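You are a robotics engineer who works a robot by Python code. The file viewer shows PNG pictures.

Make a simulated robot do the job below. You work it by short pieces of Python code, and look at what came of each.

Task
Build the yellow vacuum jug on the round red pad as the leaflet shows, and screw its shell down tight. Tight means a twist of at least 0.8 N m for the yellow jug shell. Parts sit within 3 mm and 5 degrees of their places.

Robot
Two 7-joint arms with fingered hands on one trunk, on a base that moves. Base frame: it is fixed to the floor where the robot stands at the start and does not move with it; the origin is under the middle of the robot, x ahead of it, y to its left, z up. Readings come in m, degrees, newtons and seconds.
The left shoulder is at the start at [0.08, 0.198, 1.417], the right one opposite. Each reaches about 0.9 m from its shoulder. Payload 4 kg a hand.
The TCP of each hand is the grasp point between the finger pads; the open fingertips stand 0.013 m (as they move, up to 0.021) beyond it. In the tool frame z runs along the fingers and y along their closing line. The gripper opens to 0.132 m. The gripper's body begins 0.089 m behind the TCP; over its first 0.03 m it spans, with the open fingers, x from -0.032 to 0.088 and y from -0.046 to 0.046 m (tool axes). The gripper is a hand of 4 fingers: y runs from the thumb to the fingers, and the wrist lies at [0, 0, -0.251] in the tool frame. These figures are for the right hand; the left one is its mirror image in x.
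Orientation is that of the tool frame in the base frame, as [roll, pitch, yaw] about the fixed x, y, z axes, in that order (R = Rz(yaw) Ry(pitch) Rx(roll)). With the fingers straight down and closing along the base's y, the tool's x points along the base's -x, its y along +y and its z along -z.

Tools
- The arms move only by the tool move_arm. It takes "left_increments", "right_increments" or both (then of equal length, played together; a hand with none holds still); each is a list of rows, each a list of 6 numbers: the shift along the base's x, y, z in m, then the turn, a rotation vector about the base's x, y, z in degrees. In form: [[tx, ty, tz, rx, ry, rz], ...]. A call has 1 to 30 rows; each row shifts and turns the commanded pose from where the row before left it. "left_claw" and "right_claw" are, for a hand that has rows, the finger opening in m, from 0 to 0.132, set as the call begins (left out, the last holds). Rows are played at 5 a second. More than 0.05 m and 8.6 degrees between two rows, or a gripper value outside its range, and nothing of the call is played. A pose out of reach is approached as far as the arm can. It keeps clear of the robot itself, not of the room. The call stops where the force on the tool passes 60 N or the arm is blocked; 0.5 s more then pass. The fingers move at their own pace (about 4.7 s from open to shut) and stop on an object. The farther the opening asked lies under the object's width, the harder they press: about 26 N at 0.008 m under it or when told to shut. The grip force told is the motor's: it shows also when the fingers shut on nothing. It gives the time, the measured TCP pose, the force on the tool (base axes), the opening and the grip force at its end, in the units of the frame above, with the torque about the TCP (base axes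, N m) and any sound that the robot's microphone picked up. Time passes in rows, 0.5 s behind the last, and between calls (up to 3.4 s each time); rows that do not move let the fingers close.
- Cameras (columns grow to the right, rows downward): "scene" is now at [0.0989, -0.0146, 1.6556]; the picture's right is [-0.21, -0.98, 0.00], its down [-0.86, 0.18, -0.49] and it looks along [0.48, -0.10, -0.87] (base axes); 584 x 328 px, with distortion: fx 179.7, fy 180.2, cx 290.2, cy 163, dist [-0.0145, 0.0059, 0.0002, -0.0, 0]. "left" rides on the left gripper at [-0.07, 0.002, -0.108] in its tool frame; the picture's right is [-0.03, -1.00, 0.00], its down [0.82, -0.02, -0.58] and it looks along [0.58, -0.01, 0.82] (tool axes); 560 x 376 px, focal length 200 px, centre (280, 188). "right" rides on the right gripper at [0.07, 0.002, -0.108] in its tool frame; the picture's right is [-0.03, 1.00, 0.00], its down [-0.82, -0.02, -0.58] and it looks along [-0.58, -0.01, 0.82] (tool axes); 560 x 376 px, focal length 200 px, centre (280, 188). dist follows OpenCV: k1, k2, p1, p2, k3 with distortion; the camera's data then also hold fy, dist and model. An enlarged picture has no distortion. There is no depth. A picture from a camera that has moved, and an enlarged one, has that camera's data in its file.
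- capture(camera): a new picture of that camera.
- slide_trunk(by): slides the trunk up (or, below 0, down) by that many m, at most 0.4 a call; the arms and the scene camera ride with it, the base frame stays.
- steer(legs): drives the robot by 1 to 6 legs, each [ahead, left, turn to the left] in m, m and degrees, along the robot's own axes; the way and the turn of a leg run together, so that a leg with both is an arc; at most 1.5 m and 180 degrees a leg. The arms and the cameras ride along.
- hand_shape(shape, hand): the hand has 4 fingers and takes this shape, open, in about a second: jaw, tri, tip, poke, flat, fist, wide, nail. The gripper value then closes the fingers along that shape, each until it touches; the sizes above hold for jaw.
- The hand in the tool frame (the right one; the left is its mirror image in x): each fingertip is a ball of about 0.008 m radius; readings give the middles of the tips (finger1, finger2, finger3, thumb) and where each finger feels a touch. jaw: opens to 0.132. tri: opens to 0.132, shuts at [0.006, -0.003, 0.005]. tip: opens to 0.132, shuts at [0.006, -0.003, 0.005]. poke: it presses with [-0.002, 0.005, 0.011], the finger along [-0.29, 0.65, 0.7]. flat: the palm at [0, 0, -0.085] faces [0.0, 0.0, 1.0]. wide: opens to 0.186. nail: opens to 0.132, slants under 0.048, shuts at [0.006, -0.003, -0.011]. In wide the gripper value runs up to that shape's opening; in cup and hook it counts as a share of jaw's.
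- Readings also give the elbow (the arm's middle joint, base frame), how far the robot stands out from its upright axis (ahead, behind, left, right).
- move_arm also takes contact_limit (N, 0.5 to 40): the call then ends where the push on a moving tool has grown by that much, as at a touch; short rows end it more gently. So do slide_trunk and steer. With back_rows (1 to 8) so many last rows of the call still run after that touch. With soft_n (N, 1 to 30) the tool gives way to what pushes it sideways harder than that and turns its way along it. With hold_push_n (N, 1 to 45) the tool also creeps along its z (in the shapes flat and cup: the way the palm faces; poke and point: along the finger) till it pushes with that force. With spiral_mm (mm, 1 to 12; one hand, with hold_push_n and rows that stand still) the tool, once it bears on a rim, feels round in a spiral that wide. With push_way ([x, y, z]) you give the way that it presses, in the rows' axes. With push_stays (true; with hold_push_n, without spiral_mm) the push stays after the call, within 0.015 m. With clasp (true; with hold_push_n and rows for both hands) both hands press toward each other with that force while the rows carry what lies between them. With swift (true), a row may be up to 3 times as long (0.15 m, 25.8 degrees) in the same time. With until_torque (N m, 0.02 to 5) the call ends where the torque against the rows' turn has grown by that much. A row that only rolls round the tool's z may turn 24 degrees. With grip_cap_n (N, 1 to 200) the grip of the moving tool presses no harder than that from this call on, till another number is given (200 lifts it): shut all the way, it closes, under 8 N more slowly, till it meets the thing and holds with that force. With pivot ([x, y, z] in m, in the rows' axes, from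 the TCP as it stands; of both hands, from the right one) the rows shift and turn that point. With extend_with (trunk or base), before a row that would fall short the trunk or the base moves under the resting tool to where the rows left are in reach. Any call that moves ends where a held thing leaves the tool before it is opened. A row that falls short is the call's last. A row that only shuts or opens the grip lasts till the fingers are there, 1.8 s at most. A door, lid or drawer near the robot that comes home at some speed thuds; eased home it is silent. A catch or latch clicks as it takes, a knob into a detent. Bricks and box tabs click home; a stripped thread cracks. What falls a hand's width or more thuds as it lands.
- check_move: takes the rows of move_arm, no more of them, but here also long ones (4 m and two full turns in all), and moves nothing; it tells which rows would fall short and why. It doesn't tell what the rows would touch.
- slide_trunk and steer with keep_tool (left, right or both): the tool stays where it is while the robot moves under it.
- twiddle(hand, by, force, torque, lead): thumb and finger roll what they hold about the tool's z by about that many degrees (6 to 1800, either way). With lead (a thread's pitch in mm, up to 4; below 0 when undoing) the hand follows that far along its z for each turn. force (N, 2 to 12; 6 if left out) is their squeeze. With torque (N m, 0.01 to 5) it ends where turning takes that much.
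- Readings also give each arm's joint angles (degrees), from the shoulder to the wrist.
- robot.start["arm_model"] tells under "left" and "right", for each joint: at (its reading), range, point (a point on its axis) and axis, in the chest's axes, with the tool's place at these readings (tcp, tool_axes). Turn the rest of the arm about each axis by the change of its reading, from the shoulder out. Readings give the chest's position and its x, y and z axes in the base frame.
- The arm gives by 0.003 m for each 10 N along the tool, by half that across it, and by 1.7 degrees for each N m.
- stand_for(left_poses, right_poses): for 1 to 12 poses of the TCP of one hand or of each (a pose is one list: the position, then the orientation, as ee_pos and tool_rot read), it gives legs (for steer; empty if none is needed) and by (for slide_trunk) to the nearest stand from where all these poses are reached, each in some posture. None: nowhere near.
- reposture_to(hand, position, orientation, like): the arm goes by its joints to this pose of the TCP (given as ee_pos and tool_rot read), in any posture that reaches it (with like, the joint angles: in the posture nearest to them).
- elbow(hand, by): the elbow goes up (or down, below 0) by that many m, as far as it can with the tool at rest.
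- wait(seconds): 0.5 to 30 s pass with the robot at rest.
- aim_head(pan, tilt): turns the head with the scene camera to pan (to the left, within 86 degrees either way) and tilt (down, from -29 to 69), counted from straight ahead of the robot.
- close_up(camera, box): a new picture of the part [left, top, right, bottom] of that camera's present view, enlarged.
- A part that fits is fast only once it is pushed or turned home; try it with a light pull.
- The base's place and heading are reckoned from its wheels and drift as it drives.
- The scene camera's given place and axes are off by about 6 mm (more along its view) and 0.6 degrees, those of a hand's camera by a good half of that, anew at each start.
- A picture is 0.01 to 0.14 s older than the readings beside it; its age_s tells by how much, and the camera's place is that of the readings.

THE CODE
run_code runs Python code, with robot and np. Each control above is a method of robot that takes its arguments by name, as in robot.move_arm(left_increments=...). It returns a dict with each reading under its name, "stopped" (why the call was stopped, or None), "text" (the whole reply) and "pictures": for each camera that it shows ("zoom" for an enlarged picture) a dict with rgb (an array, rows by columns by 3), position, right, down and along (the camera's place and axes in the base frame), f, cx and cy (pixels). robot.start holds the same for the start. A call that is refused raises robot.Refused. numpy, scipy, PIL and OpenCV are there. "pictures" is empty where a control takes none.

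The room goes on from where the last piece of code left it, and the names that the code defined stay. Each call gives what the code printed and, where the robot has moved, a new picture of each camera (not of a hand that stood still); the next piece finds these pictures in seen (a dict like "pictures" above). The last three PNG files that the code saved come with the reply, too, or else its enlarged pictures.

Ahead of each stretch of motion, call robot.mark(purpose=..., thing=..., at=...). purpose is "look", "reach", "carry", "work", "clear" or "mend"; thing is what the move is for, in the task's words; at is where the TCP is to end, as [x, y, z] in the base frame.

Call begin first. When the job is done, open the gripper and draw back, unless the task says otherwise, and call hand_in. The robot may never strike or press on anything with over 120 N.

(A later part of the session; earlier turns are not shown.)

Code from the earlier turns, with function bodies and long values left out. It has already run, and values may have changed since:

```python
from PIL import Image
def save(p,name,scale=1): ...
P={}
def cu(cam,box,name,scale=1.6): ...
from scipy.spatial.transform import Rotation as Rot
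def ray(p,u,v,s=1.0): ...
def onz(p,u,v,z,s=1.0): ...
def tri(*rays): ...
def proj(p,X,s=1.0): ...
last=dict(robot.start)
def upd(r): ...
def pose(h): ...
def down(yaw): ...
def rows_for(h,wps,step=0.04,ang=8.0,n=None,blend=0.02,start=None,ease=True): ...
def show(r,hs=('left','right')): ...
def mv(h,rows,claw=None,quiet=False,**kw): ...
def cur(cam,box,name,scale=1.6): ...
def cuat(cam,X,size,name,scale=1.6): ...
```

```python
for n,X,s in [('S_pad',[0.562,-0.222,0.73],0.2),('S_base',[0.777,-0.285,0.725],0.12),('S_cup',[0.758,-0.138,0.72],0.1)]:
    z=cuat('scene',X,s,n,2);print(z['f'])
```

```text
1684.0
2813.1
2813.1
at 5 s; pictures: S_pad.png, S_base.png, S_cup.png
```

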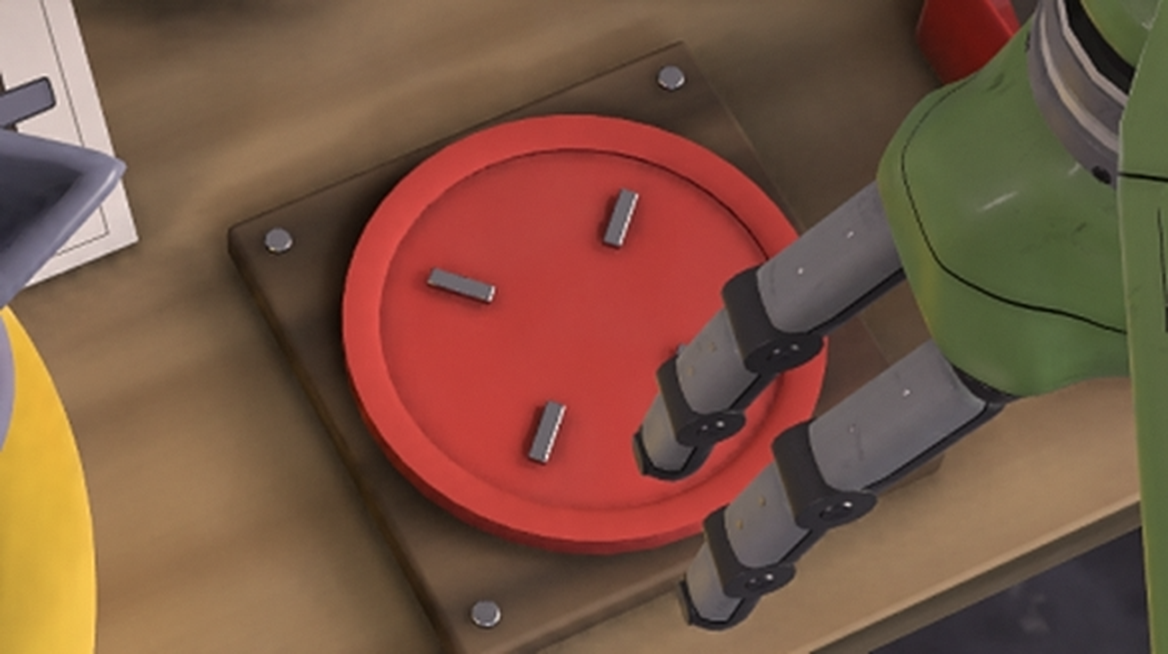

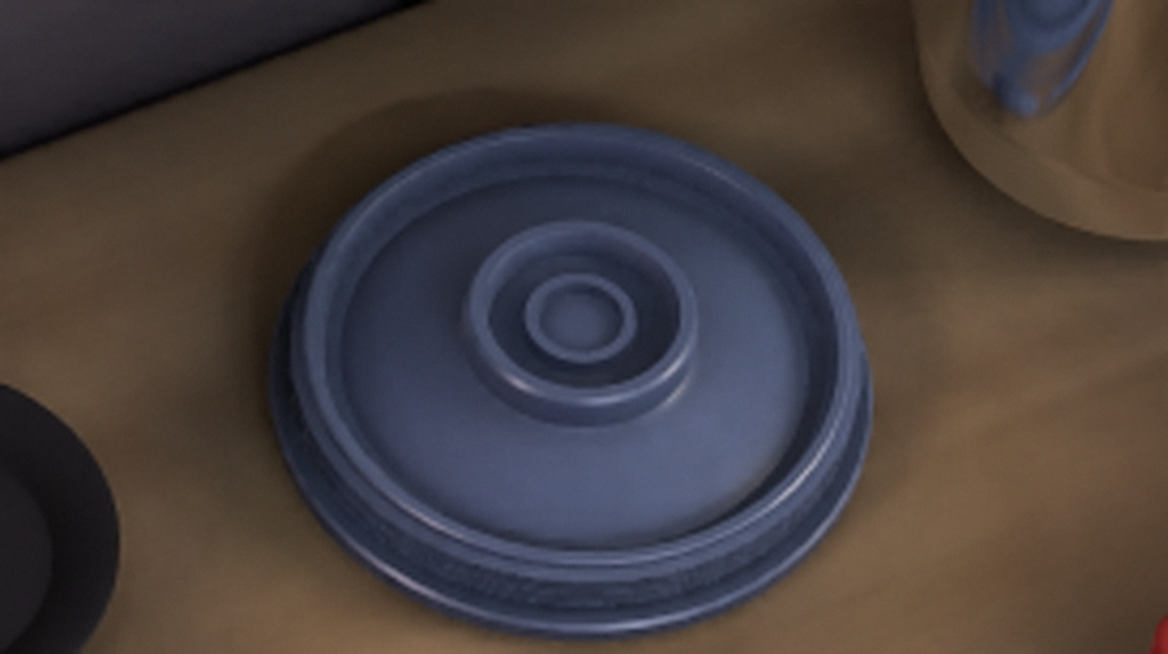

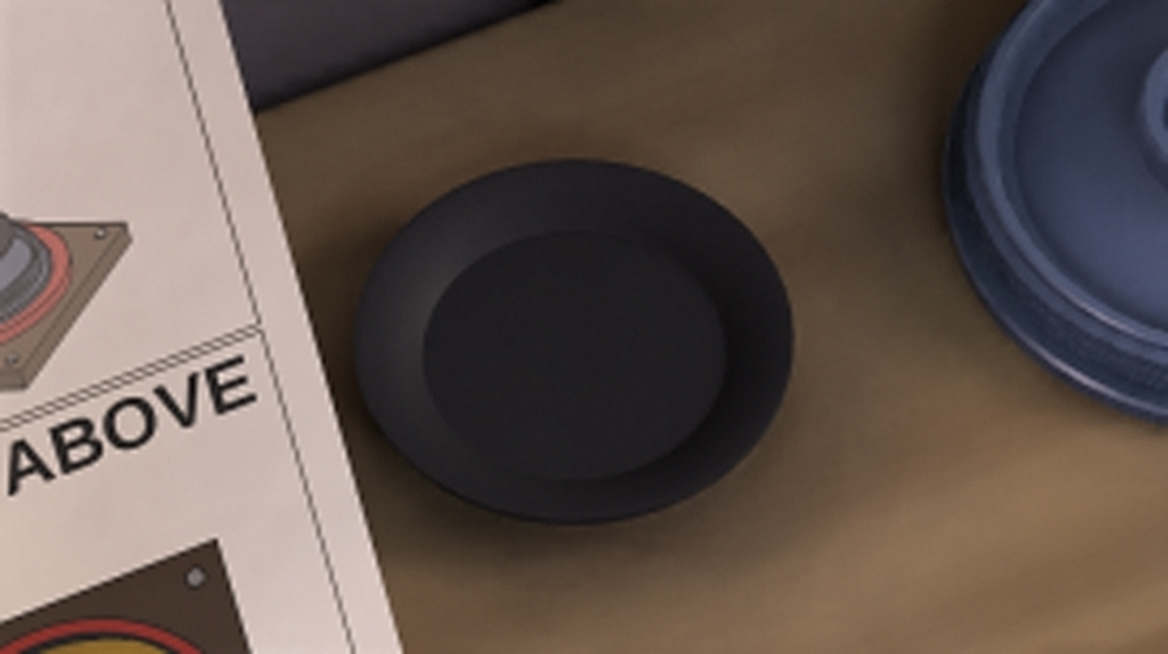

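```python
from scipy.optimize import least_squares
def circ(p,pts,z,s=2):
    Q=np.array([onz(p,u,v,z,s)[:2] for u,v in pts])
    A=np.c_[2*Q,np.ones(len(Q))];x=np.linalg.lstsq(A,(Q**2).sum(1),rcond=None)[0]
    c=x[:2];r=np.sqrt(x[2]+c@c);return c,round(float(r),4),round(float(np.std(np.linalg.norm(Q-c,axis=1))),5)
print('pad outer',circ(P['A_pad'],[(270,375),(835,365),(560,136),(560,604)],0.735))
print('pad inner',circ(P['A_pad'],[(315,390),(789,365),(550,174),(545,569)],0.732))
print('base flange',circ(P['A_base'],[(160,315),(922,325),(540,68),(270,146),(770,122)],0.716))
print('base top',circ(P['A_base'],[(173,385),(903,390),(540,145),(540,625)],0.729))
print('base boss',circ(P['A_base'],[(388,450),(684,450),(540,361),(540,553)],0.735))
print('base boss in',circ(P['A_base'],[(408,458),(665,458),(540,381),(540,540)],0.735))
print('cup',circ(P['A_cup'],[(216,440),(894,395),(560,196),(520,646)],0.724))
print('cup in',circ(P['A_cup'],[(316,410),(779,375),(560,232),(520,546)],0.718))
print('S pad outer',circ(P['S_pad'],[(343,320),(828,345),(570,114),(590,540)],0.735))
print('S cup',circ(P['S_cup'],[(354,340),(794,340),(572,159),(575,521)],0.724))
print('S base top',circ(P['S_base'],[(291,350),(862,350),(578,123),(578,581)],0.729))
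print('ring out',circ(P['l5'],[(272,275),(561,325),(400,164),(440,441)],0.719,1.6))
print('ring in',circ(P['l5'],[(326,290),(509,320),(405,218),(432,392)],0.719,1.6))
print('liner mouth',circ(P['s2'],[(332,205),(414,205),(370,174),(375,237)],0.922,1.6))
print('brown mouth',circ(P['s2'],[(548,90),(628,97),(585,66),(592,120)],0.922,1.6))
print('table back edge',onz(P['A_base'],350,748,0.71,2),onz(P['A_base'],1119,624,0.71,2),onz(P['A_cup'],1119,657,0.71,2))
print('leaflet top right',tri(ray(P['s5'],848,36,2),(np.array([0.7266,-0.0733,0.7]),np.array([0,0,1.]))))
def ps(p,yaw): return list(p)+[180,0,yaw]
for nm,L in dict(base=[ps([0.777,-0.285,0.725],180)],cup=[ps([0.758,-0.138,0.725],102)],liner=[ps([0.823,-0.423,0.91],180),ps([0.823,-0.423,1.0],180)],pad=[ps([0.562,-0.222,0.75],180)],high=[ps([0.562,-0.222,1.25],180)]).items():
    print(nm,robot.stand_for(right_poses=L)['text'])
```

```text
pad outer (array([ 0.5648, -0.2245]), 0.0756, 9e-05)
pad inner (array([ 0.565 , -0.2244]), 0.0641, 0.0002)
base flange (array([ 0.7767, -0.2869]), 0.0627, 0.00046)
base top (array([ 0.7765, -0.2872]), 0.0594, 0.00036)
base boss (array([ 0.7838, -0.2877]), 0.0242, 0.00015)
base boss in (array([ 0.7845, -0.2877]), 0.0205, 0.00032)
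cup (array([ 0.7641, -0.1393]), 0.0454, 0.0002)
cup in (array([ 0.7637, -0.1392]), 0.0315, 0.00034)
S pad outer (array([ 0.5597, -0.2206]), 0.0752, 0.00015)
S cup (array([ 0.7547, -0.136 ]), 0.0447, 9e-05)
S base top (array([ 0.7704, -0.2814]), 0.0588, 1e-05)
ring out (array([0.4265, 0.2028]), 0.0287, 9e-05)
ring in (array([0.4263, 0.2029]), 0.0181, 2e-05)
liner mouth (array([ 0.8209, -0.4201]), 0.0233, 0.00085)
brown mouth (array([ 0.8813, -0.569 ]), 0.0225, 1e-05)
table back edge [ 0.8998 -0.33    0.71  ] [ 0.8656 -0.1877  0.71  ] [ 0.8331 -0.0476  0.71  ]
leaflet top right (array([ 0.7272, -0.0641,  1.0175]), [0.0092, 0.0092])
base legs: [[0.225, -0.075, 0.0]]
by: -0.3
cup legs: [[0.225, -0.075, 0.0]]
by: -0.3
liner legs: [[0.3, -0.15, 0.0]]
by: 0.0
pad legs: [[0.075, 0.0, 0.0]]
by: -0.1
high legs: [[0.0, -0.225, 0.0]]
by: 0.0
at 5 s; pictures: scene
```

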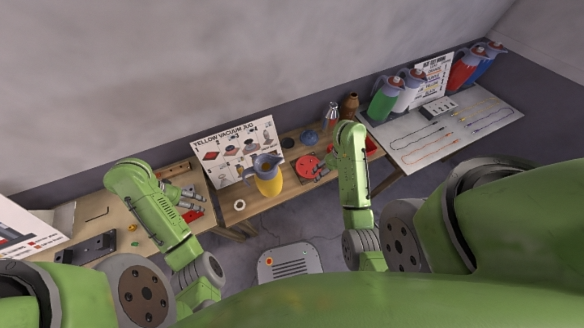

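```python
r0=robot.start['pictures']['right'];l0=robot.start['pictures']['left']
print('feet',[onz(r0,u,v,0.0) for u,v in [(166,87),(202,116),(382,64),(410,52)]])
print('table corners',onz(r0,77,181,0.71),onz(r0,559,52,0.71),onz(l0,195,118,0.71))
for z in (0.15,0.25,0.35): print('base',z,[onz(l0,u,v,z) for u,v in [(303,112),(254,150),(352,150),(272,174),(330,177)]])
cu('scene',[190,150,430,300],'s8',2);cu('right',[0,0,560,200],'r6',2)
save(l0,'l0.png',2)
```

```text
feet [array([ 0.4606, -0.8162,  0.    ]), array([ 0.6045, -0.6732,  0.    ]), array([0.3911, 0.2271, 0.    ]), array([0.3478, 0.3417, 0.    ])]
table corners [ 0.5549 -0.7231  0.71  ] [0.3328 0.1982 0.71  ] [0.3295 0.2644 0.71  ]
base 0.15 [array([ 0.202, -0.005,  0.15 ]), array([0.0083, 0.2286, 0.15  ]), array([ 0.0209, -0.2728,  0.15  ]), array([-0.133 ,  0.1362,  0.15  ]), array([-0.1444, -0.1879,  0.15  ])]
base 0.25 [array([0.2276, 0.0067, 0.25  ]), array([0.0544, 0.2156, 0.25  ]), array([ 0.0657, -0.2328,  0.25  ]), array([-0.0719,  0.133 ,  0.25  ]), array([-0.0821, -0.1569,  0.25  ])]
base 0.35 [array([0.2533, 0.0183, 0.35  ]), array([0.1005, 0.2025, 0.35  ]), array([ 0.1105, -0.1928,  0.35  ]), array([-0.0109,  0.1297,  0.35  ]), array([-0.0198, -0.1259,  0.35  ])]
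at 5 s; pictures: s8.png, r6.png, l0.png
```

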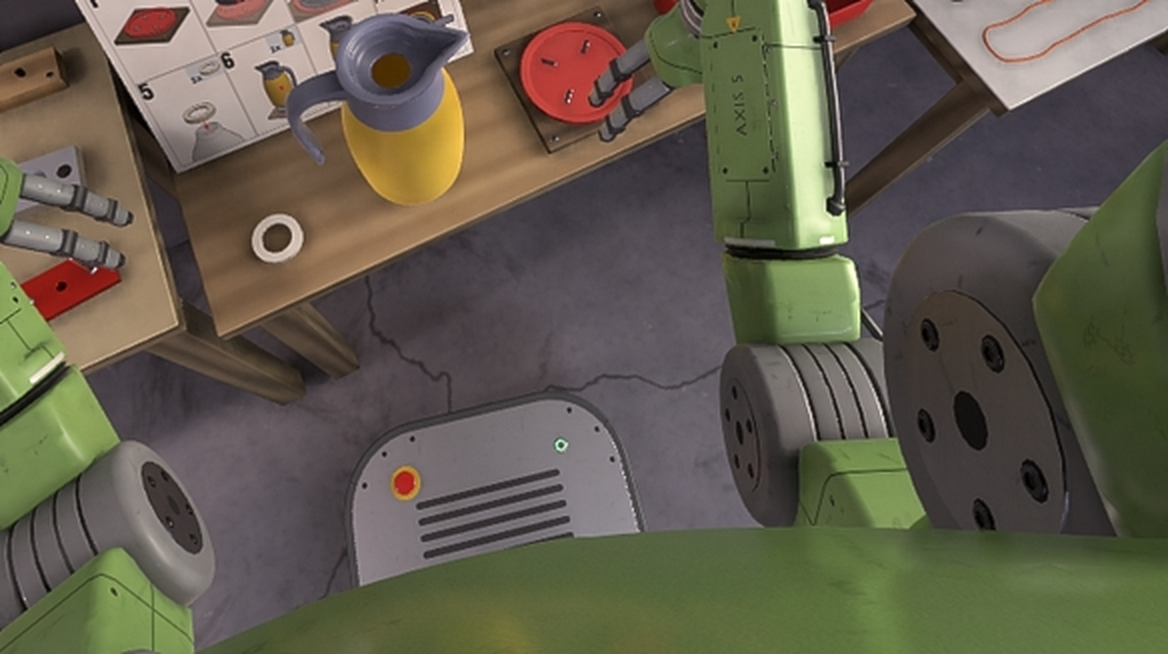

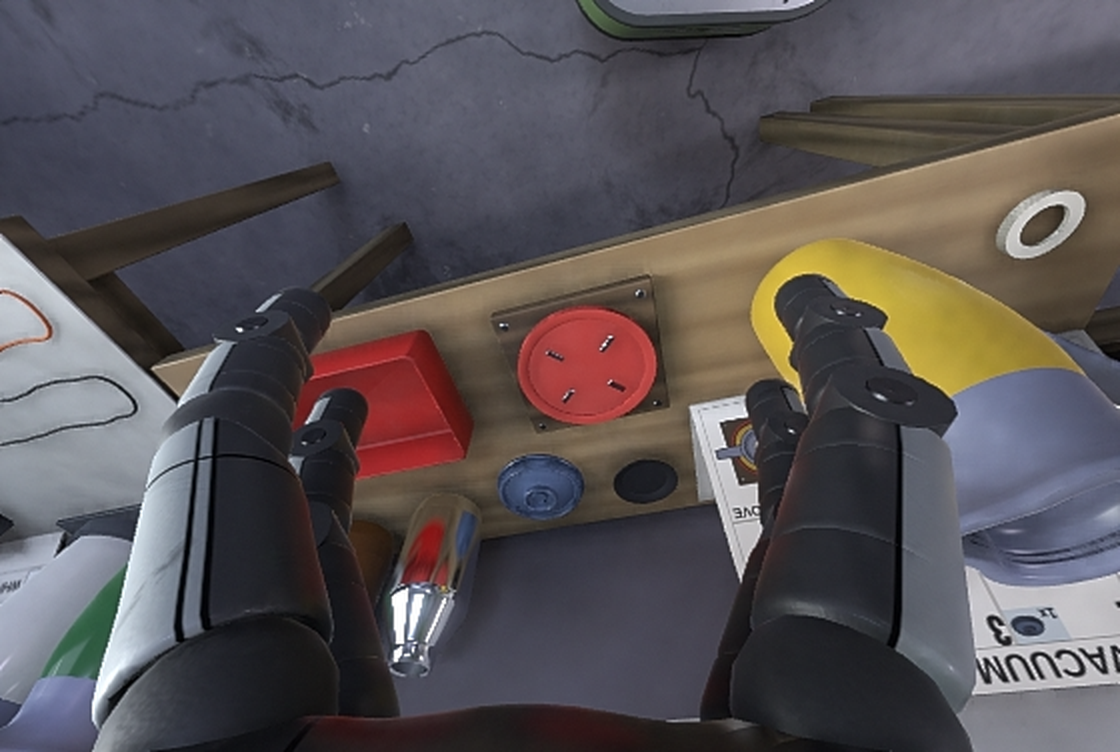

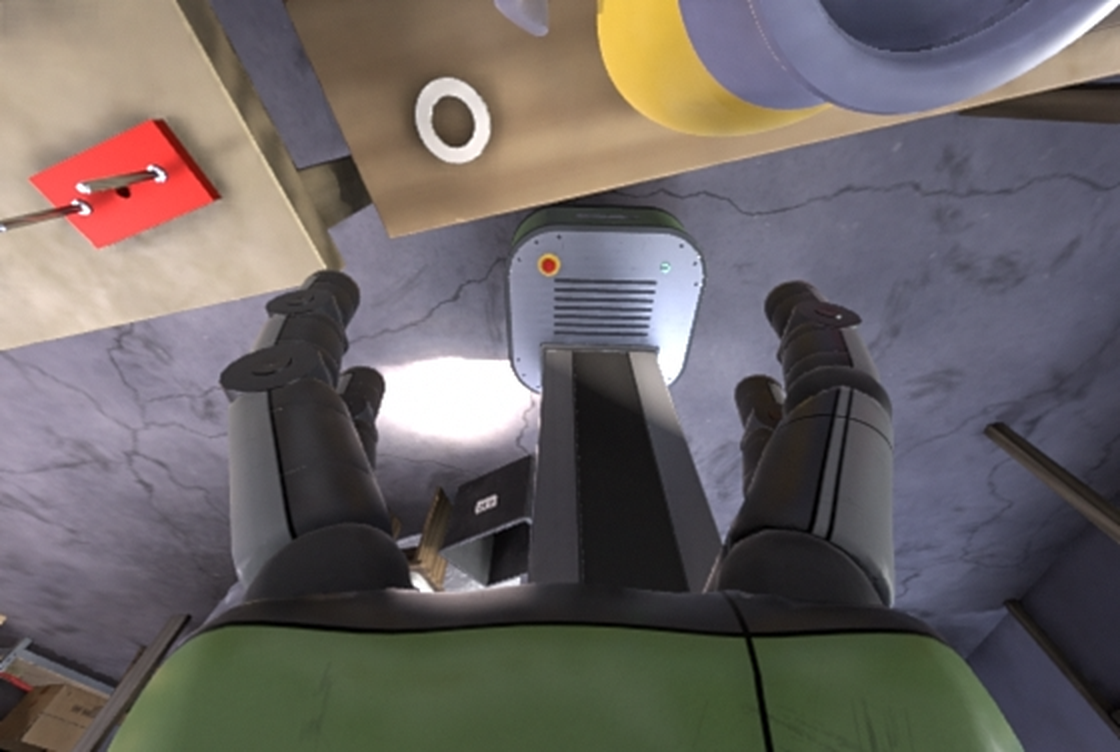

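```python
AM=robot.start['arm_model']
def rodr(a,t):
    K=np.array([[0,-a[2],a[1]],[a[2],0,-a[0]],[-a[1],a[0],0]]);return np.eye(3)+np.sin(t)*K+(1-np.cos(t))*K@K
def fk(h,q):
    m=AM[h];R=np.eye(3);t=np.zeros(3);pts=[]
    for i in range(7):
        a=np.array(m['axis'][i]);a=a/np.linalg.norm(a);p=np.array(m['point'][i])
        pts.append(R@p+t)
        Ri=rodr(a,np.radians(q[i]-m['at'][i]));ti=p-Ri@p
        t=R@ti+t;R=R@Ri
    return R@np.array(m['tcp'])+t,R@np.array(m['tool_axes']).T,np.array(pts)
print(fk('left',last['left_joint angles'])[0]+last['chest position'])
def ik(h,p,Rw,stand,cz,q0=None):
    Rb=Rot.from_euler('z',stand[2],degrees=True).as_matrix();o=np.array([stand[0],stand[1],cz])
    pl=Rb.T@(np.array(p)-o);Rl=Rb.T@Rw.as_matrix();rg=np.array(AM[h]['range'])
    def f(q):
        a,B,_=fk(h,q);return np.r_[(a-pl)*100,Rot.from_matrix(B@Rl.T).as_rotvec()*20,0.02*((q-rg.mean(1))/(rg[:,1]-rg[:,0])*2)**3]
    best=None
    for j7 in ((-100,100) if q0 is None else (q0[6],)):
        q=np.array(q0 if q0 is not None else AM[h]['at'],float);q[6]=j7;q=np.clip(q,rg[:,0]+.1,rg[:,1]-.1)
        s=least_squares(f,q,bounds=(rg[:,0],rg[:,1]),max_nfev=60)
        if best is None or s.cost<best.cost: best=s
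    pts=fk(h,best.x)[2]@Rb.T+o
    return best.x,np.linalg.norm(best.fun[:6]),pts
jobs=[('right','base',[0.777,-0.286,0.725],193),('right','cup',[0.76,-0.138,0.725],150),('right','liner',[0.823,-0.423,0.91],193),('right','linerup',[0.823,-0.423,1.0],193),('right','pad',[0.563,-0.223,0.75],193),('right','padL',[0.563,-0.223,0.98],193),('right','high',[0.563,-0.223,1.26],193),('right','shell',[0.49,0.015,0.96],270),('right','shellup',[0.49,0.015,1.26],270),('right','ring',[0.425,0.195,0.72],240),
('left','ring',[0.425,0.195,0.72],0),('left','padL',[0.563,-0.223,0.98],0),('left','shell',[0.49,0.015,0.96],-90),('left','shellup',[0.49,0.015,1.26],-90),('left','high',[0.563,-0.223,1.26],-90)]
import time;t0=time.time()
for stand in [(0.24,-0.25,18)]:
  for h,n,p,y in jobs:
    out=[]
    for cz in (1.1,1.2,1.3,1.42):
        q,e,pts=ik(h,p,down(y),stand,cz);out.append('%.2f:%s'%(cz,'%s el%s'%(np.round(q).astype(int),np.round(pts[3],2)) if e<0.05 else 'x%.1f'%e))
    print(h,n,*out,sep='\n    ')
print(time.time()-t0)
```

```text
[0.3694 0.3414 1.0013]
right
    base
    1.10:[  0 -14  76  51 119 149  34] el[ 0.5  -0.38  0.89]
    1.20:[  0 -11  57  56 134 128  49] el[ 0.49 -0.38  0.95]
    1.30:[  0   8  12  75 141 116  56] el[ 0.48 -0.38  0.99]
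    1.42:[  0  17   6  46 157  82  71] el[ 0.52 -0.37  1.12]
right
    cup
    1.10:[-18   1  68  41 125 142 100] el[ 0.52 -0.31  0.91]
    1.20:[-18   7  39  56 134 129 109] el[ 0.51 -0.32  0.94]
    1.30:[-18  19  10  61 145 110 120] el[ 0.51 -0.32  1.01]
    1.42:x0.1
right
    liner
    1.10:x3.2
    1.20:[ 19  -3  88  34 107 163   3] el[ 0.54 -0.42  1.05]
    1.30:[ 19  -6  70  46 125 142  21] el[ 0.52 -0.42  1.09]
    1.42:[ 19   4  33  63 136 125  32] el[ 0.52 -0.42  1.14]
right
    linerup
    1.10:x6.6
    1.20:x2.9
    1.30:[ 19  -4  86  36 109 161   5] el[ 0.54 -0.42  1.14]
    1.42:[ 19  -6  66  47 129 136  25] el[ 0.52 -0.42  1.2 ]
right
    pad
    1.10:[-27 -57  91  85 106 164  48] el[ 0.36 -0.43  0.89]
    1.20:[-27 -41  57  95 122 145  64] el[ 0.35 -0.43  0.92]
    1.30:[-27 -19  12 110 134 129  76] el[ 0.35 -0.44  0.97]
    1.42:[-27 -15   8  88 151  97  93] el[ 0.36 -0.43  1.09]
right
    padL
    1.10:x11.8
    1.20:x6.5
    1.30:x1.1
    1.42:[-27 -43  61  94 121 147  63] el[ 0.36 -0.43  1.15]
right
    high
    1.10:x25.2
    1.20:x21.7
    1.30:x16.1
    1.42:x9.7
right
    shell
    1.10:x5.4
    1.20:x1.5
    1.30:[-57  -7  79  42 116 153  11] el[ 0.41 -0.27  1.12]
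    1.42:[-57  -6  58  50 134 129  29] el[ 0.41 -0.28  1.18]
right
    shellup
    1.10:x14.2
    1.20:x11.8
    1.30:x9.0
    1.42:x4.7
right
    ring
    1.10:[-67  56   6  38 137 124  72] el[ 0.4  -0.11  0.96]
    1.20:x0.3
    1.30:x3.2
    1.42:x8.3
left
    ring
    1.10:[ 36 -47  81  83 110 160 -34] el[ 0.25 -0.04  0.87]
    1.20:[ 36 -34  50  92 127 139 -17] el[ 0.25 -0.05  0.91]
    1.30:[ 36 -19  19  96 140 119  -4] el[ 0.24 -0.05  0.97]
    1.42:[ 36 -13  15  71 154  88  11] el[ 0.26 -0.03  1.09]
left
    padL
    1.10:x11.7
    1.20:x6.3
    1.30:x0.4
    1.42:[-49 -27  67  69 126 140  67] el[ 0.31 -0.07  1.17]
left
    shell
    1.10:x11.3
    1.20:x6.0
    1.30:[ -5 -66  93  91 106 164 -87] el[ 0.21 -0.05  1.1 ]
    1.42:[ -5 -42  50 104 122 145 -70] el[ 0.2  -0.05  1.13]
left
    shellup
    1.10:x14.7
    1.20:x21.6
    1.30:x16.3
    1.42:x10.3
left
    high
    1.10:x19.0
    1.20:x19.9
    1.30:x15.7
    1.42:x9.6
6.8859031200408936
at 5 s; pictures: none, as the robot has not moved
```

```python
t0=time.time()
for d in (0.40,0.45,0.48,0.51,0.54,0.57,0.60,0.63):
    s=''
    for dz in (-0.6,-0.5,-0.4,-0.3,-0.25,-0.2,-0.17,-0.14,-0.1):
        q,e,pts=ik('left',[0.0785+d,0.198,1.42+dz],down(0),(0,0,0),1.42,q0=[0,20,60,30,115,150,-40])
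        s+=' %5.2f:%4.1f'%(dz,e)+('(%3d,%3d,%3d,%3d)'%(q[1],q[2],q[3],q[5]) if e<0.05 else ' '*17)
    print(d,s)
print(time.time()-t0)
```

```text
0.4  -0.60: 0.0(  0, 22, 67,108) -0.50: 0.0(-12, 50, 64,127) -0.40: 0.0(-18, 73, 57,145) -0.30: 0.4                  -0.25: 3.5                  -0.20: 6.4                  -0.17: 8.3                  -0.14: 9.4                  -0.10:10.8                 
0.45  -0.60: 0.0( 13, 12, 60,105) -0.50: 0.0(  0, 42, 56,124) -0.40: 0.0( -5, 68, 45,139) -0.30: 0.0( -3, 85, 35,160) -0.25: 0.4                  -0.20: 2.6                  -0.17: 3.7                  -0.14: 4.8                  -0.10: 6.4                 
0.48  -0.60: 0.0( 22,  8, 53,101) -0.50: 0.0( 11, 30, 57,124) -0.40: 0.0(  3, 63, 40,135) -0.30: 0.0(  6, 78, 30,154) -0.25: 0.0( 10, 86, 21,163) -0.20: 0.0( 18, 94,  5,163) -0.17: 1.1                  -0.14: 2.5                  -0.10: 4.2                 
0.51  -0.60: 0.0( 31,  5, 42, 94) -0.50: 0.0( 23, 16, 58,122) -0.40: 0.0( 12, 54, 38,133) -0.30: 0.0( 15, 70, 27,149) -0.25: 0.0( 20, 76, 20,158) -0.20: 0.0( 27, 81,  9,163) -0.17: 0.2                  -0.14: 1.5                  -0.10: 3.1                 
0.54  -0.60: 0.0( 47, -4, 26, 82) -0.50: 0.0( 32, 10, 51,116) -0.40: 0.0( 25, 35, 45,135) -0.30: 0.0( 25, 59, 26,146) -0.25: 0.0( 29, 64, 20,154) -0.20: 0.0( 36, 68, 12,161) -0.17: 0.0( 41, 70,  6,163) -0.14: 0.5                  -0.10: 2.1                 
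0.57  -0.60: 1.5                  -0.50: 0.0( 43,  4, 40,107) -0.40: 0.0( 37, 22, 43,130) -0.30: 0.0( 36, 45, 28,143) -0.25: 0.0( 40, 50, 22,150) -0.20: 0.0( 46, 53, 16,157) -0.17: 0.0( 50, 54, 11,161) -0.14: 0.0( 56, 54,  7,163) -0.10: 0.4                 
0.6  -0.60: 3.3                  -0.50: 0.2                  -0.40: 0.0( 51,  7, 40,122) -0.30: 0.0( 49, 26, 32,139) -0.25: 0.0( 52, 32, 26,146) -0.20: 0.0( 57, 35, 20,152) -0.17: 0.0( 62, 36, 17,155) -0.14: 0.0( 67, 35, 14,158) -0.10: 0.0( 75, 31, 10,161)
0.63  -0.60: 5.1                  -0.50: 2.0                  -0.40: 0.0( 76,-12, 18,100) -0.30: 0.0( 66,  4, 32,130) -0.25: 0.0( 69,  7, 31,138) -0.20: 0.0( 74,  9, 27,144) -0.17: 0.0( 79,  8, 24,147) -0.14: 0.0( 85,  4, 22,148) -0.10: 0.1                 
3.6241066455841064
at 5 s; pictures: none, as the robot has not moved
```

```python
def plane_hit(rayA,p,uv1,uv2,s):
    o,d1=ray(p,*uv1,s);_,d2=ray(p,*uv2,s);n=np.cross(d1,d2);a,d=rayA
    return a+d*((o-a)@n)/(d@n)
print('leaflet TR',plane_hit(ray(P['s5'],848,36,2),P['r5'],(650,502),(896,483),1.6),'TL',plane_hit(ray(P['s5'],213,252,2),P['r5'],(650,502),(896,483),1.6))
l1=robot.capture(camera='left')['pictures']['left']
print('left table corner',tri(ray(l1,239,77),ray(P['s8'],180,322,2)))
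print('red plate hole',tri(ray(l1,324,115),ray(l0,123,191,2)))
print('pin top',tri(ray(l1,305,138),ray(l0,82,189,2)))
cur('left',[0,140,190,330],'l6',2)
cuat('scene',[0.49,0.03,0.87],0.3,'S_shell',2)
cuat('right',[0.823,-0.423,0.82],0.26,'A_liner',2)
```

```text
leaflet TR [ 0.7691 -0.0575  0.9754] TL [0.6722 0.3446 0.9777]
left table corner (array([0.3257, 0.2879, 0.7852]), [0.0007, 0.0007])
red plate hole (array([0.387 , 0.4004, 0.8066]), [0.0042, 0.0042])
pin top (array([0.3977, 0.3673, 0.8601]), [0.0029, 0.0029])
at 5 s; pictures: l6.png, S_shell.png, A_liner.png
```

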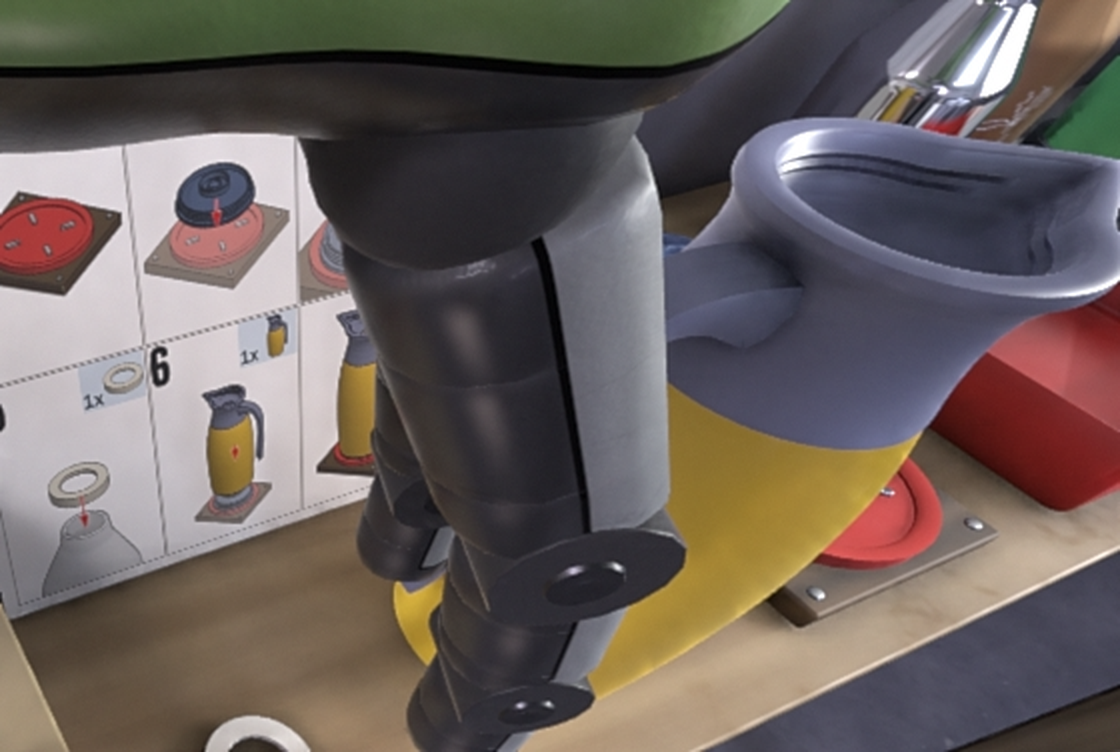

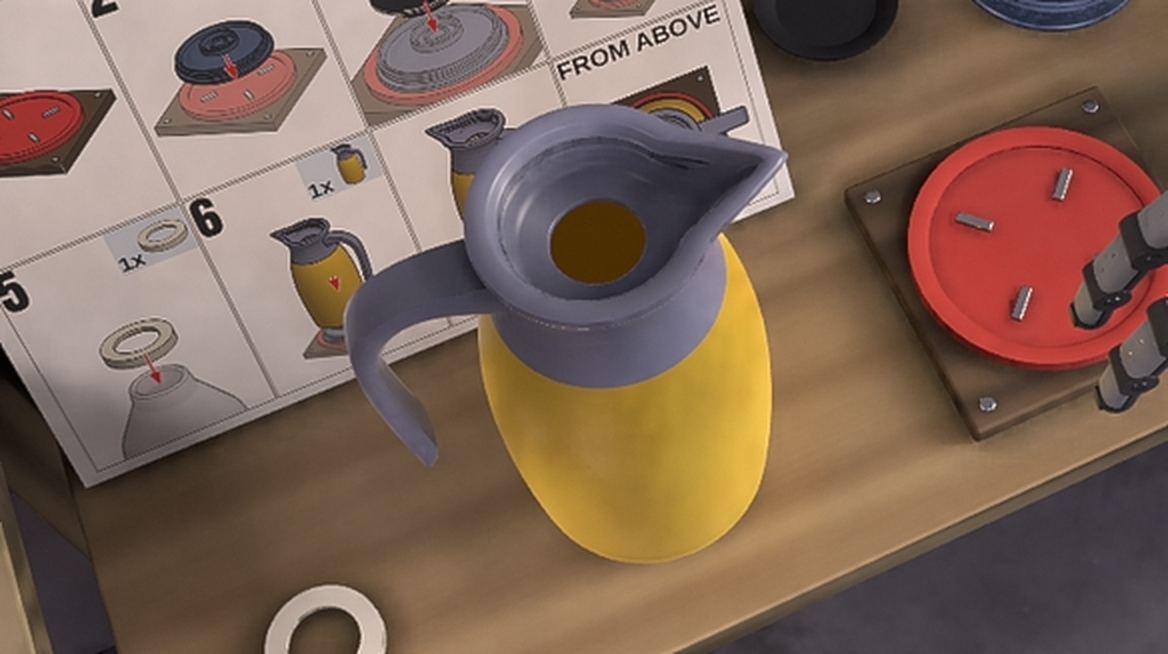

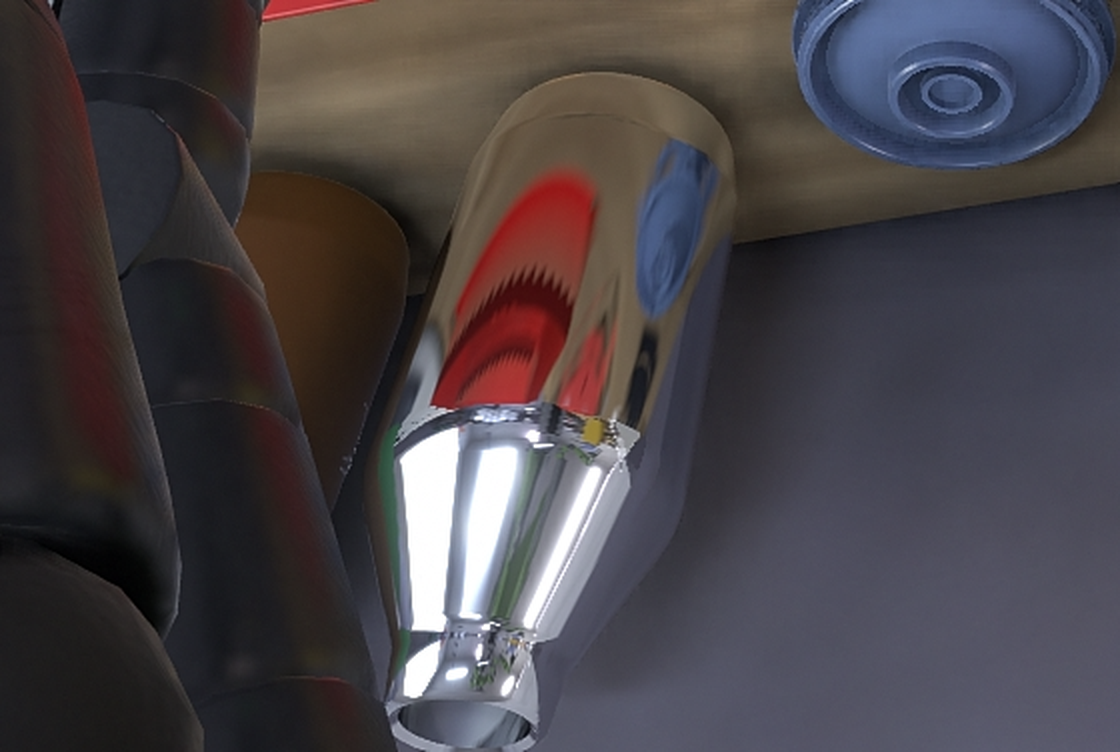

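```python
def circ3(obs,x0,fix=None):
    fix=fix or {}
    free=[i for i in range(4) if i not in fix]
    def full(x):
        y=np.array(x0,float);y[free]=x
        for k,v in fix.items(): y[k]=v
        return y
    def f(x):
        y=full(x);res=[]
        for p,pts,s in obs:
            for u,v in pts: res.append(np.linalg.norm(onz(p,u,v,y[2],s)[:2]-y[:2])-y[3])
        return np.array(res)*1000
    s=least_squares(f,np.array(x0,float)[free]);return full(s.x),round(float(np.std(s.fun)),2)
rot180=lambda pts:[(1119-u,751-v) for u,v in pts]
print('yellow/grey',circ3([(P['l6'],rot180([(668,384),(760,430),(850,448),(915,438)]),2),(P['S_shell'],[(494,328),(540,373),(605,387),(680,362),(720,310),(724,250)],2),(P['r4'],[(540,417),(640,375),(735,359),(810,370)],1.6)],[0.49,0.015,0.91,0.055]))
print('rim',circ3([(P['l6'],rot180([(733,175),(800,121),(1020,305),(800,258)]),2),(P['S_shell'],[(464,215),(500,130),(580,104),(640,115),(500,296),(580,323),(660,296)],2),(P['l2'],[(312,20),(370,110),(450,165),(540,180),(700,140)],1.6)],[0.49,0.015,0.98,0.055]))
stand=(0.135,-0.11,25)
jobs=[('right','base',[0.777,-0.286,0.725],150,1.35),('right','cup',[0.76,-0.138,0.725],283,1.35),('right','liner',[0.823,-0.423,0.91],180,1.35),('right','linerup',[0.823,-0.423,1.0],180,1.35),('right','pad',[0.563,-0.223,0.75],150,1.35),('right','padL',[0.563,-0.223,0.99],180,1.35),
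('left','ring',[0.425,0.195,0.72],0,1.35),('left','padL',[0.563,-0.223,0.98],-30,1.35),('left','shell',[0.49,0.015,0.96],-84,1.43),('left','s1',[0.49,0.015,1.09],-84,1.43),('left','s2',[0.57,-0.02,1.17],-110,1.43),('left','s3',[0.61,-0.08,1.24],-130,1.43),('left','high',[0.563,-0.223,1.25],-130,1.43),('left','low',[0.563,-0.223,0.98],-130,1.43)]
for h,n,p,y,cz in jobs:
    q,e,pts=ik(h,p,down(y),stand,cz);print(h,n,round(e,2),np.round(q).astype(int),np.round(pts[3],2))
```

```text
yellow/grey (array([0.5036, 0.0195, 0.9088, 0.0586]), 3.31)
rim (array([0.4998, 0.0177, 0.9636, 0.0551]), 3.0)
right base 0.0 [ 29  27   5  44 153  92  89] [ 0.49 -0.27  1.08]
right cup 0.0 [ 11  26   6  45 152  93 -27] [ 0.48 -0.21  1.08]
right liner 0.0 [ 42  35  17  48 136 126  28] [ 0.53 -0.33  1.14]
right linerup 0.0 [ 42  31  43  34 128 137  21] [ 0.54 -0.33  1.19]
right pad 0.0 [ 18 -17  11  99 142 114  89] [ 0.26 -0.26  1.02]
right padL 0.0 [ 18 -53  87  84 106 164  22] [ 0.28 -0.26  1.13]
left ring 0.0 [ -8  -5   3  92 146 108  39] [0.13 0.11 1.01]
left padL 0.0 [-61  26  45  36 129 135  46] [ 0.32 -0.04  1.18]
left shell 0.0 [-38 -21  61  65 131 133 -29] [0.19 0.09 1.17]
left s1 0.0 [-38 -26  88  56 107 163 -54] [0.21 0.08 1.23]
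left s2 0.0 [-40   4  89  24 106 164 -79] [0.29 0.06 1.31]
left s3 0.0 [-46  32  78   8 106 164 -94] [0.34 0.02 1.38]
left high 0.0 [-61  42  66  10 107 163 -77] [ 0.33 -0.05  1.39]
left low 0.0 [-61  31  22  48 136 125 -47] [ 0.32 -0.04  1.21]
at 5 s; pictures: none, as the robot has not moved
```

```python
robot.mark(purpose='reach',thing='jug base',at=[0.777,-0.286,0.725])
r=upd(robot.steer(legs=[[0.1065,-0.1413,25]]));show(r)
```

```text
t 7.3 stopped: None
left {'ee_pos': [0.323, 0.3487, 1.0011], 'tool_rot': [179.9, 0.2, 14.8], 'force': [0.2, 0.0, -0.9], 'wrist_torque': [0.01, 0.01, -0.03], 'gripper_width': 0.1318, 'finger_force': 0.0, 'fingertips': [[-0.0184, 0.0744, 0.0056], [0.0178, 0.074, 0.0045], [0.0179, -0.0739, 0.005], [-0.0187, -0.0741, 0.0049]], 'joint angles': [26.7, -26.7, 55.1, 89.7, 104.9, 165.0, -21.8], 'elbow': [0.147, 0.1243, 1.1401]}
right {'ee_pos': [0.5867, -0.1803, 0.9878], 'tool_rot': [179.9, -0.1, -155.2], 'force': [-0.2, -0.2, -0.1], 'wrist_torque': [-0.03, -0.02, -0.02], 'gripper_width': 0.132, 'finger_force': 0.1, 'fingertips': [[0.0178, 0.0738, 0.0045], [-0.0184, 0.0744, 0.0044], [-0.0179, -0.0739, 0.0046], [0.0175, -0.0739, 0.0051]], 'joint angles': [9.7, -37.6, 67.2, 82.2, 121.4, 146.1, 21.7], 'elbow': [0.2999, -0.2567, 1.1634]}
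{'trunk travel left (down, up)': [-0.831, 0.009], 'robot x, y, heading': [0.1305, -0.116, 25.1], 'chest position': [0.1351, -0.1144, 1.4216]}
at 7 s; pictures: scene, right, left
```

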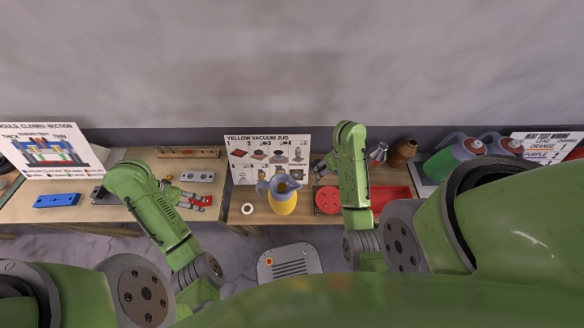

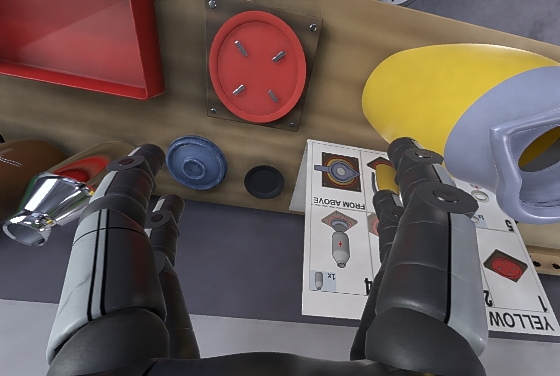

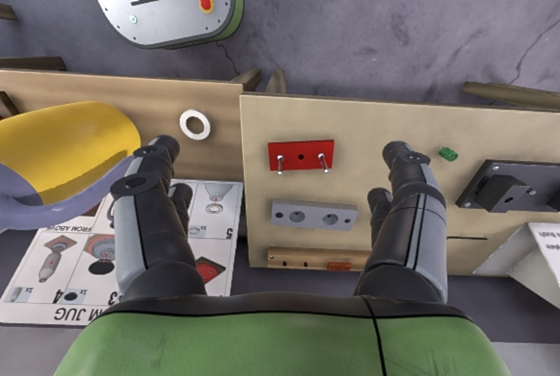

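```python
V={}
def keep(tag):
    for k,v in seen.items():
        if k in('left','right','scene'):
            v=dict(v);v['cam']=k
            if k!='scene': v['tool']=pose(k)
            V[tag+'_'+k]=v
keep('B')
for n,X,s in [('B_pad',[0.562,-0.222,0.73],0.2),('B_base',[0.777,-0.285,0.725],0.14),('B_cup',[0.758,-0.138,0.72],0.1)]:
    z=cuat('right',X,s,n,2)
```

```text
at 7 s; pictures: B_pad.png, B_base.png, B_cup.png
```

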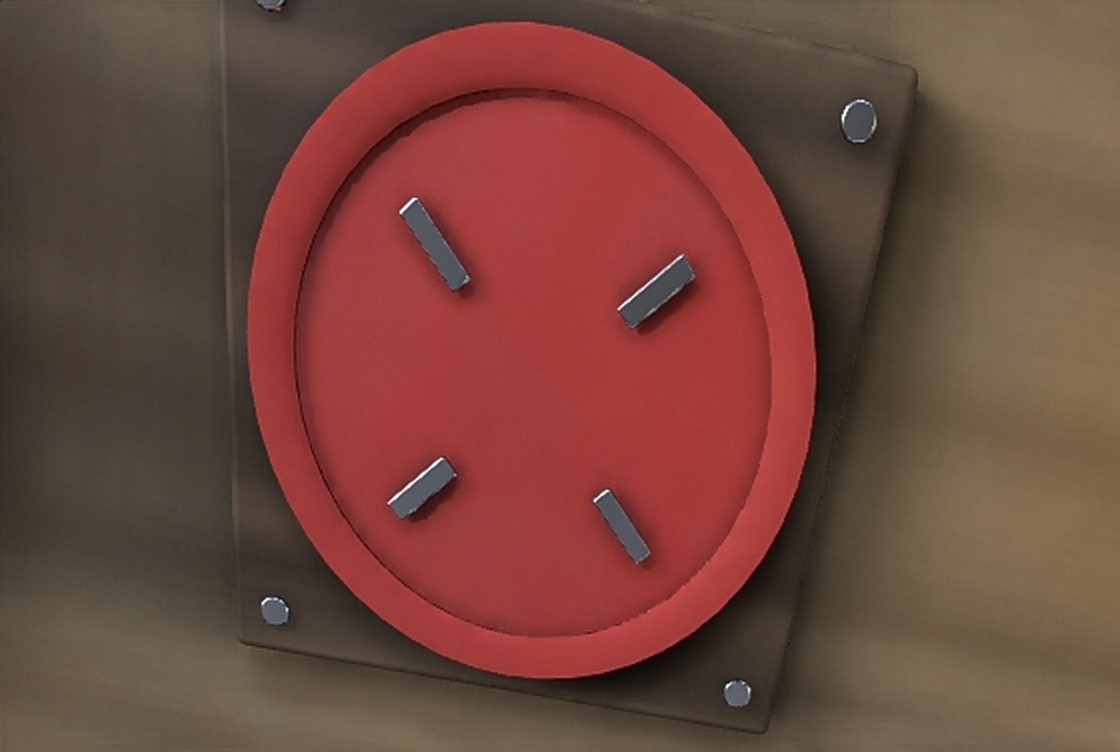

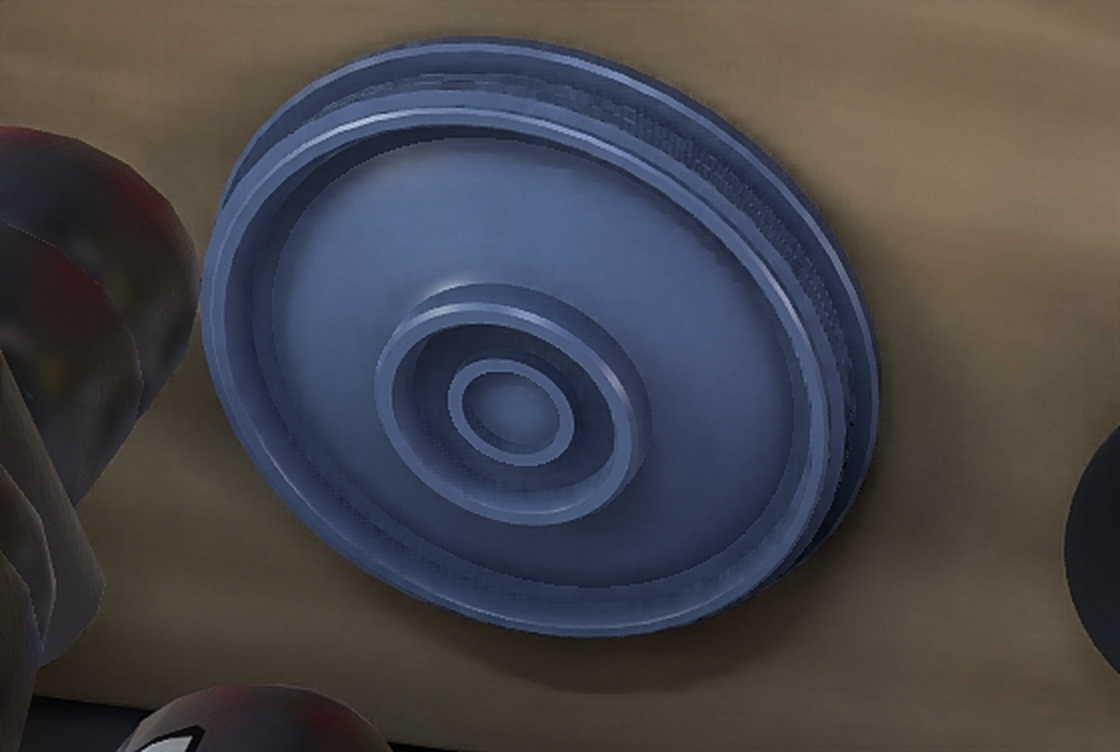

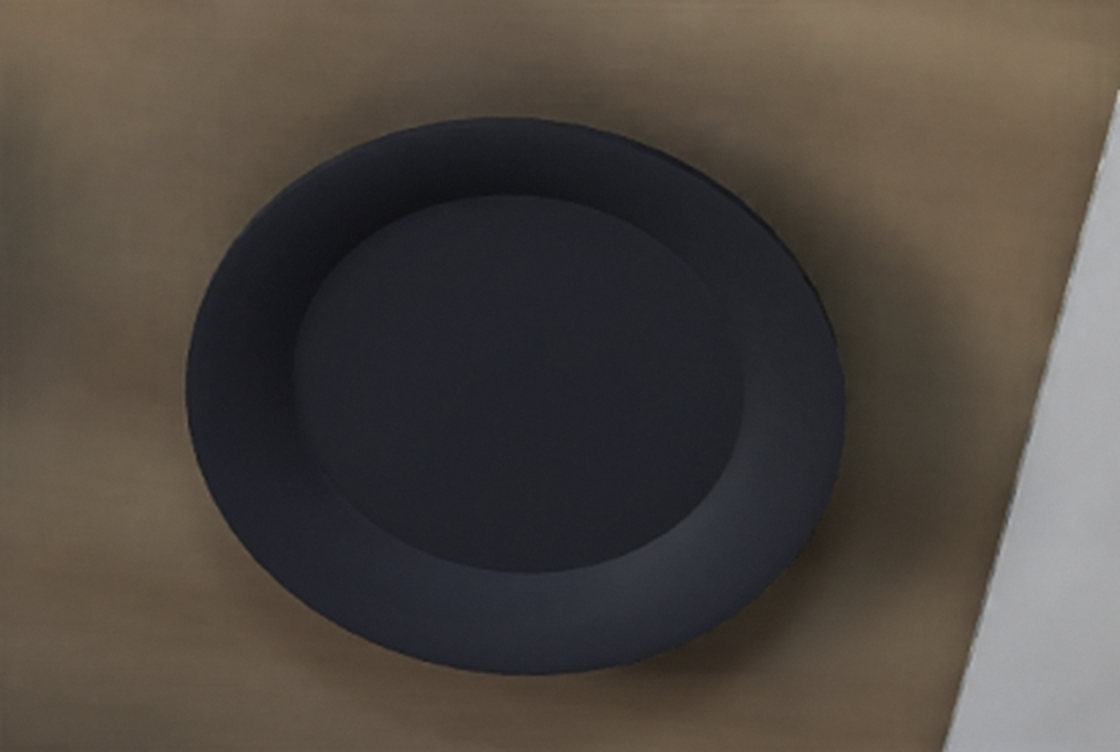

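```python
cur('right',[300,138,400,215],'r7',2);cu('scene',[265,145,315,187],'s9',2);cuat('right',[0.823,-0.423,0.9],0.16,'B_liner',2)
```

```text
at 7 s; pictures: r7.png, s9.png, B_liner.png
```

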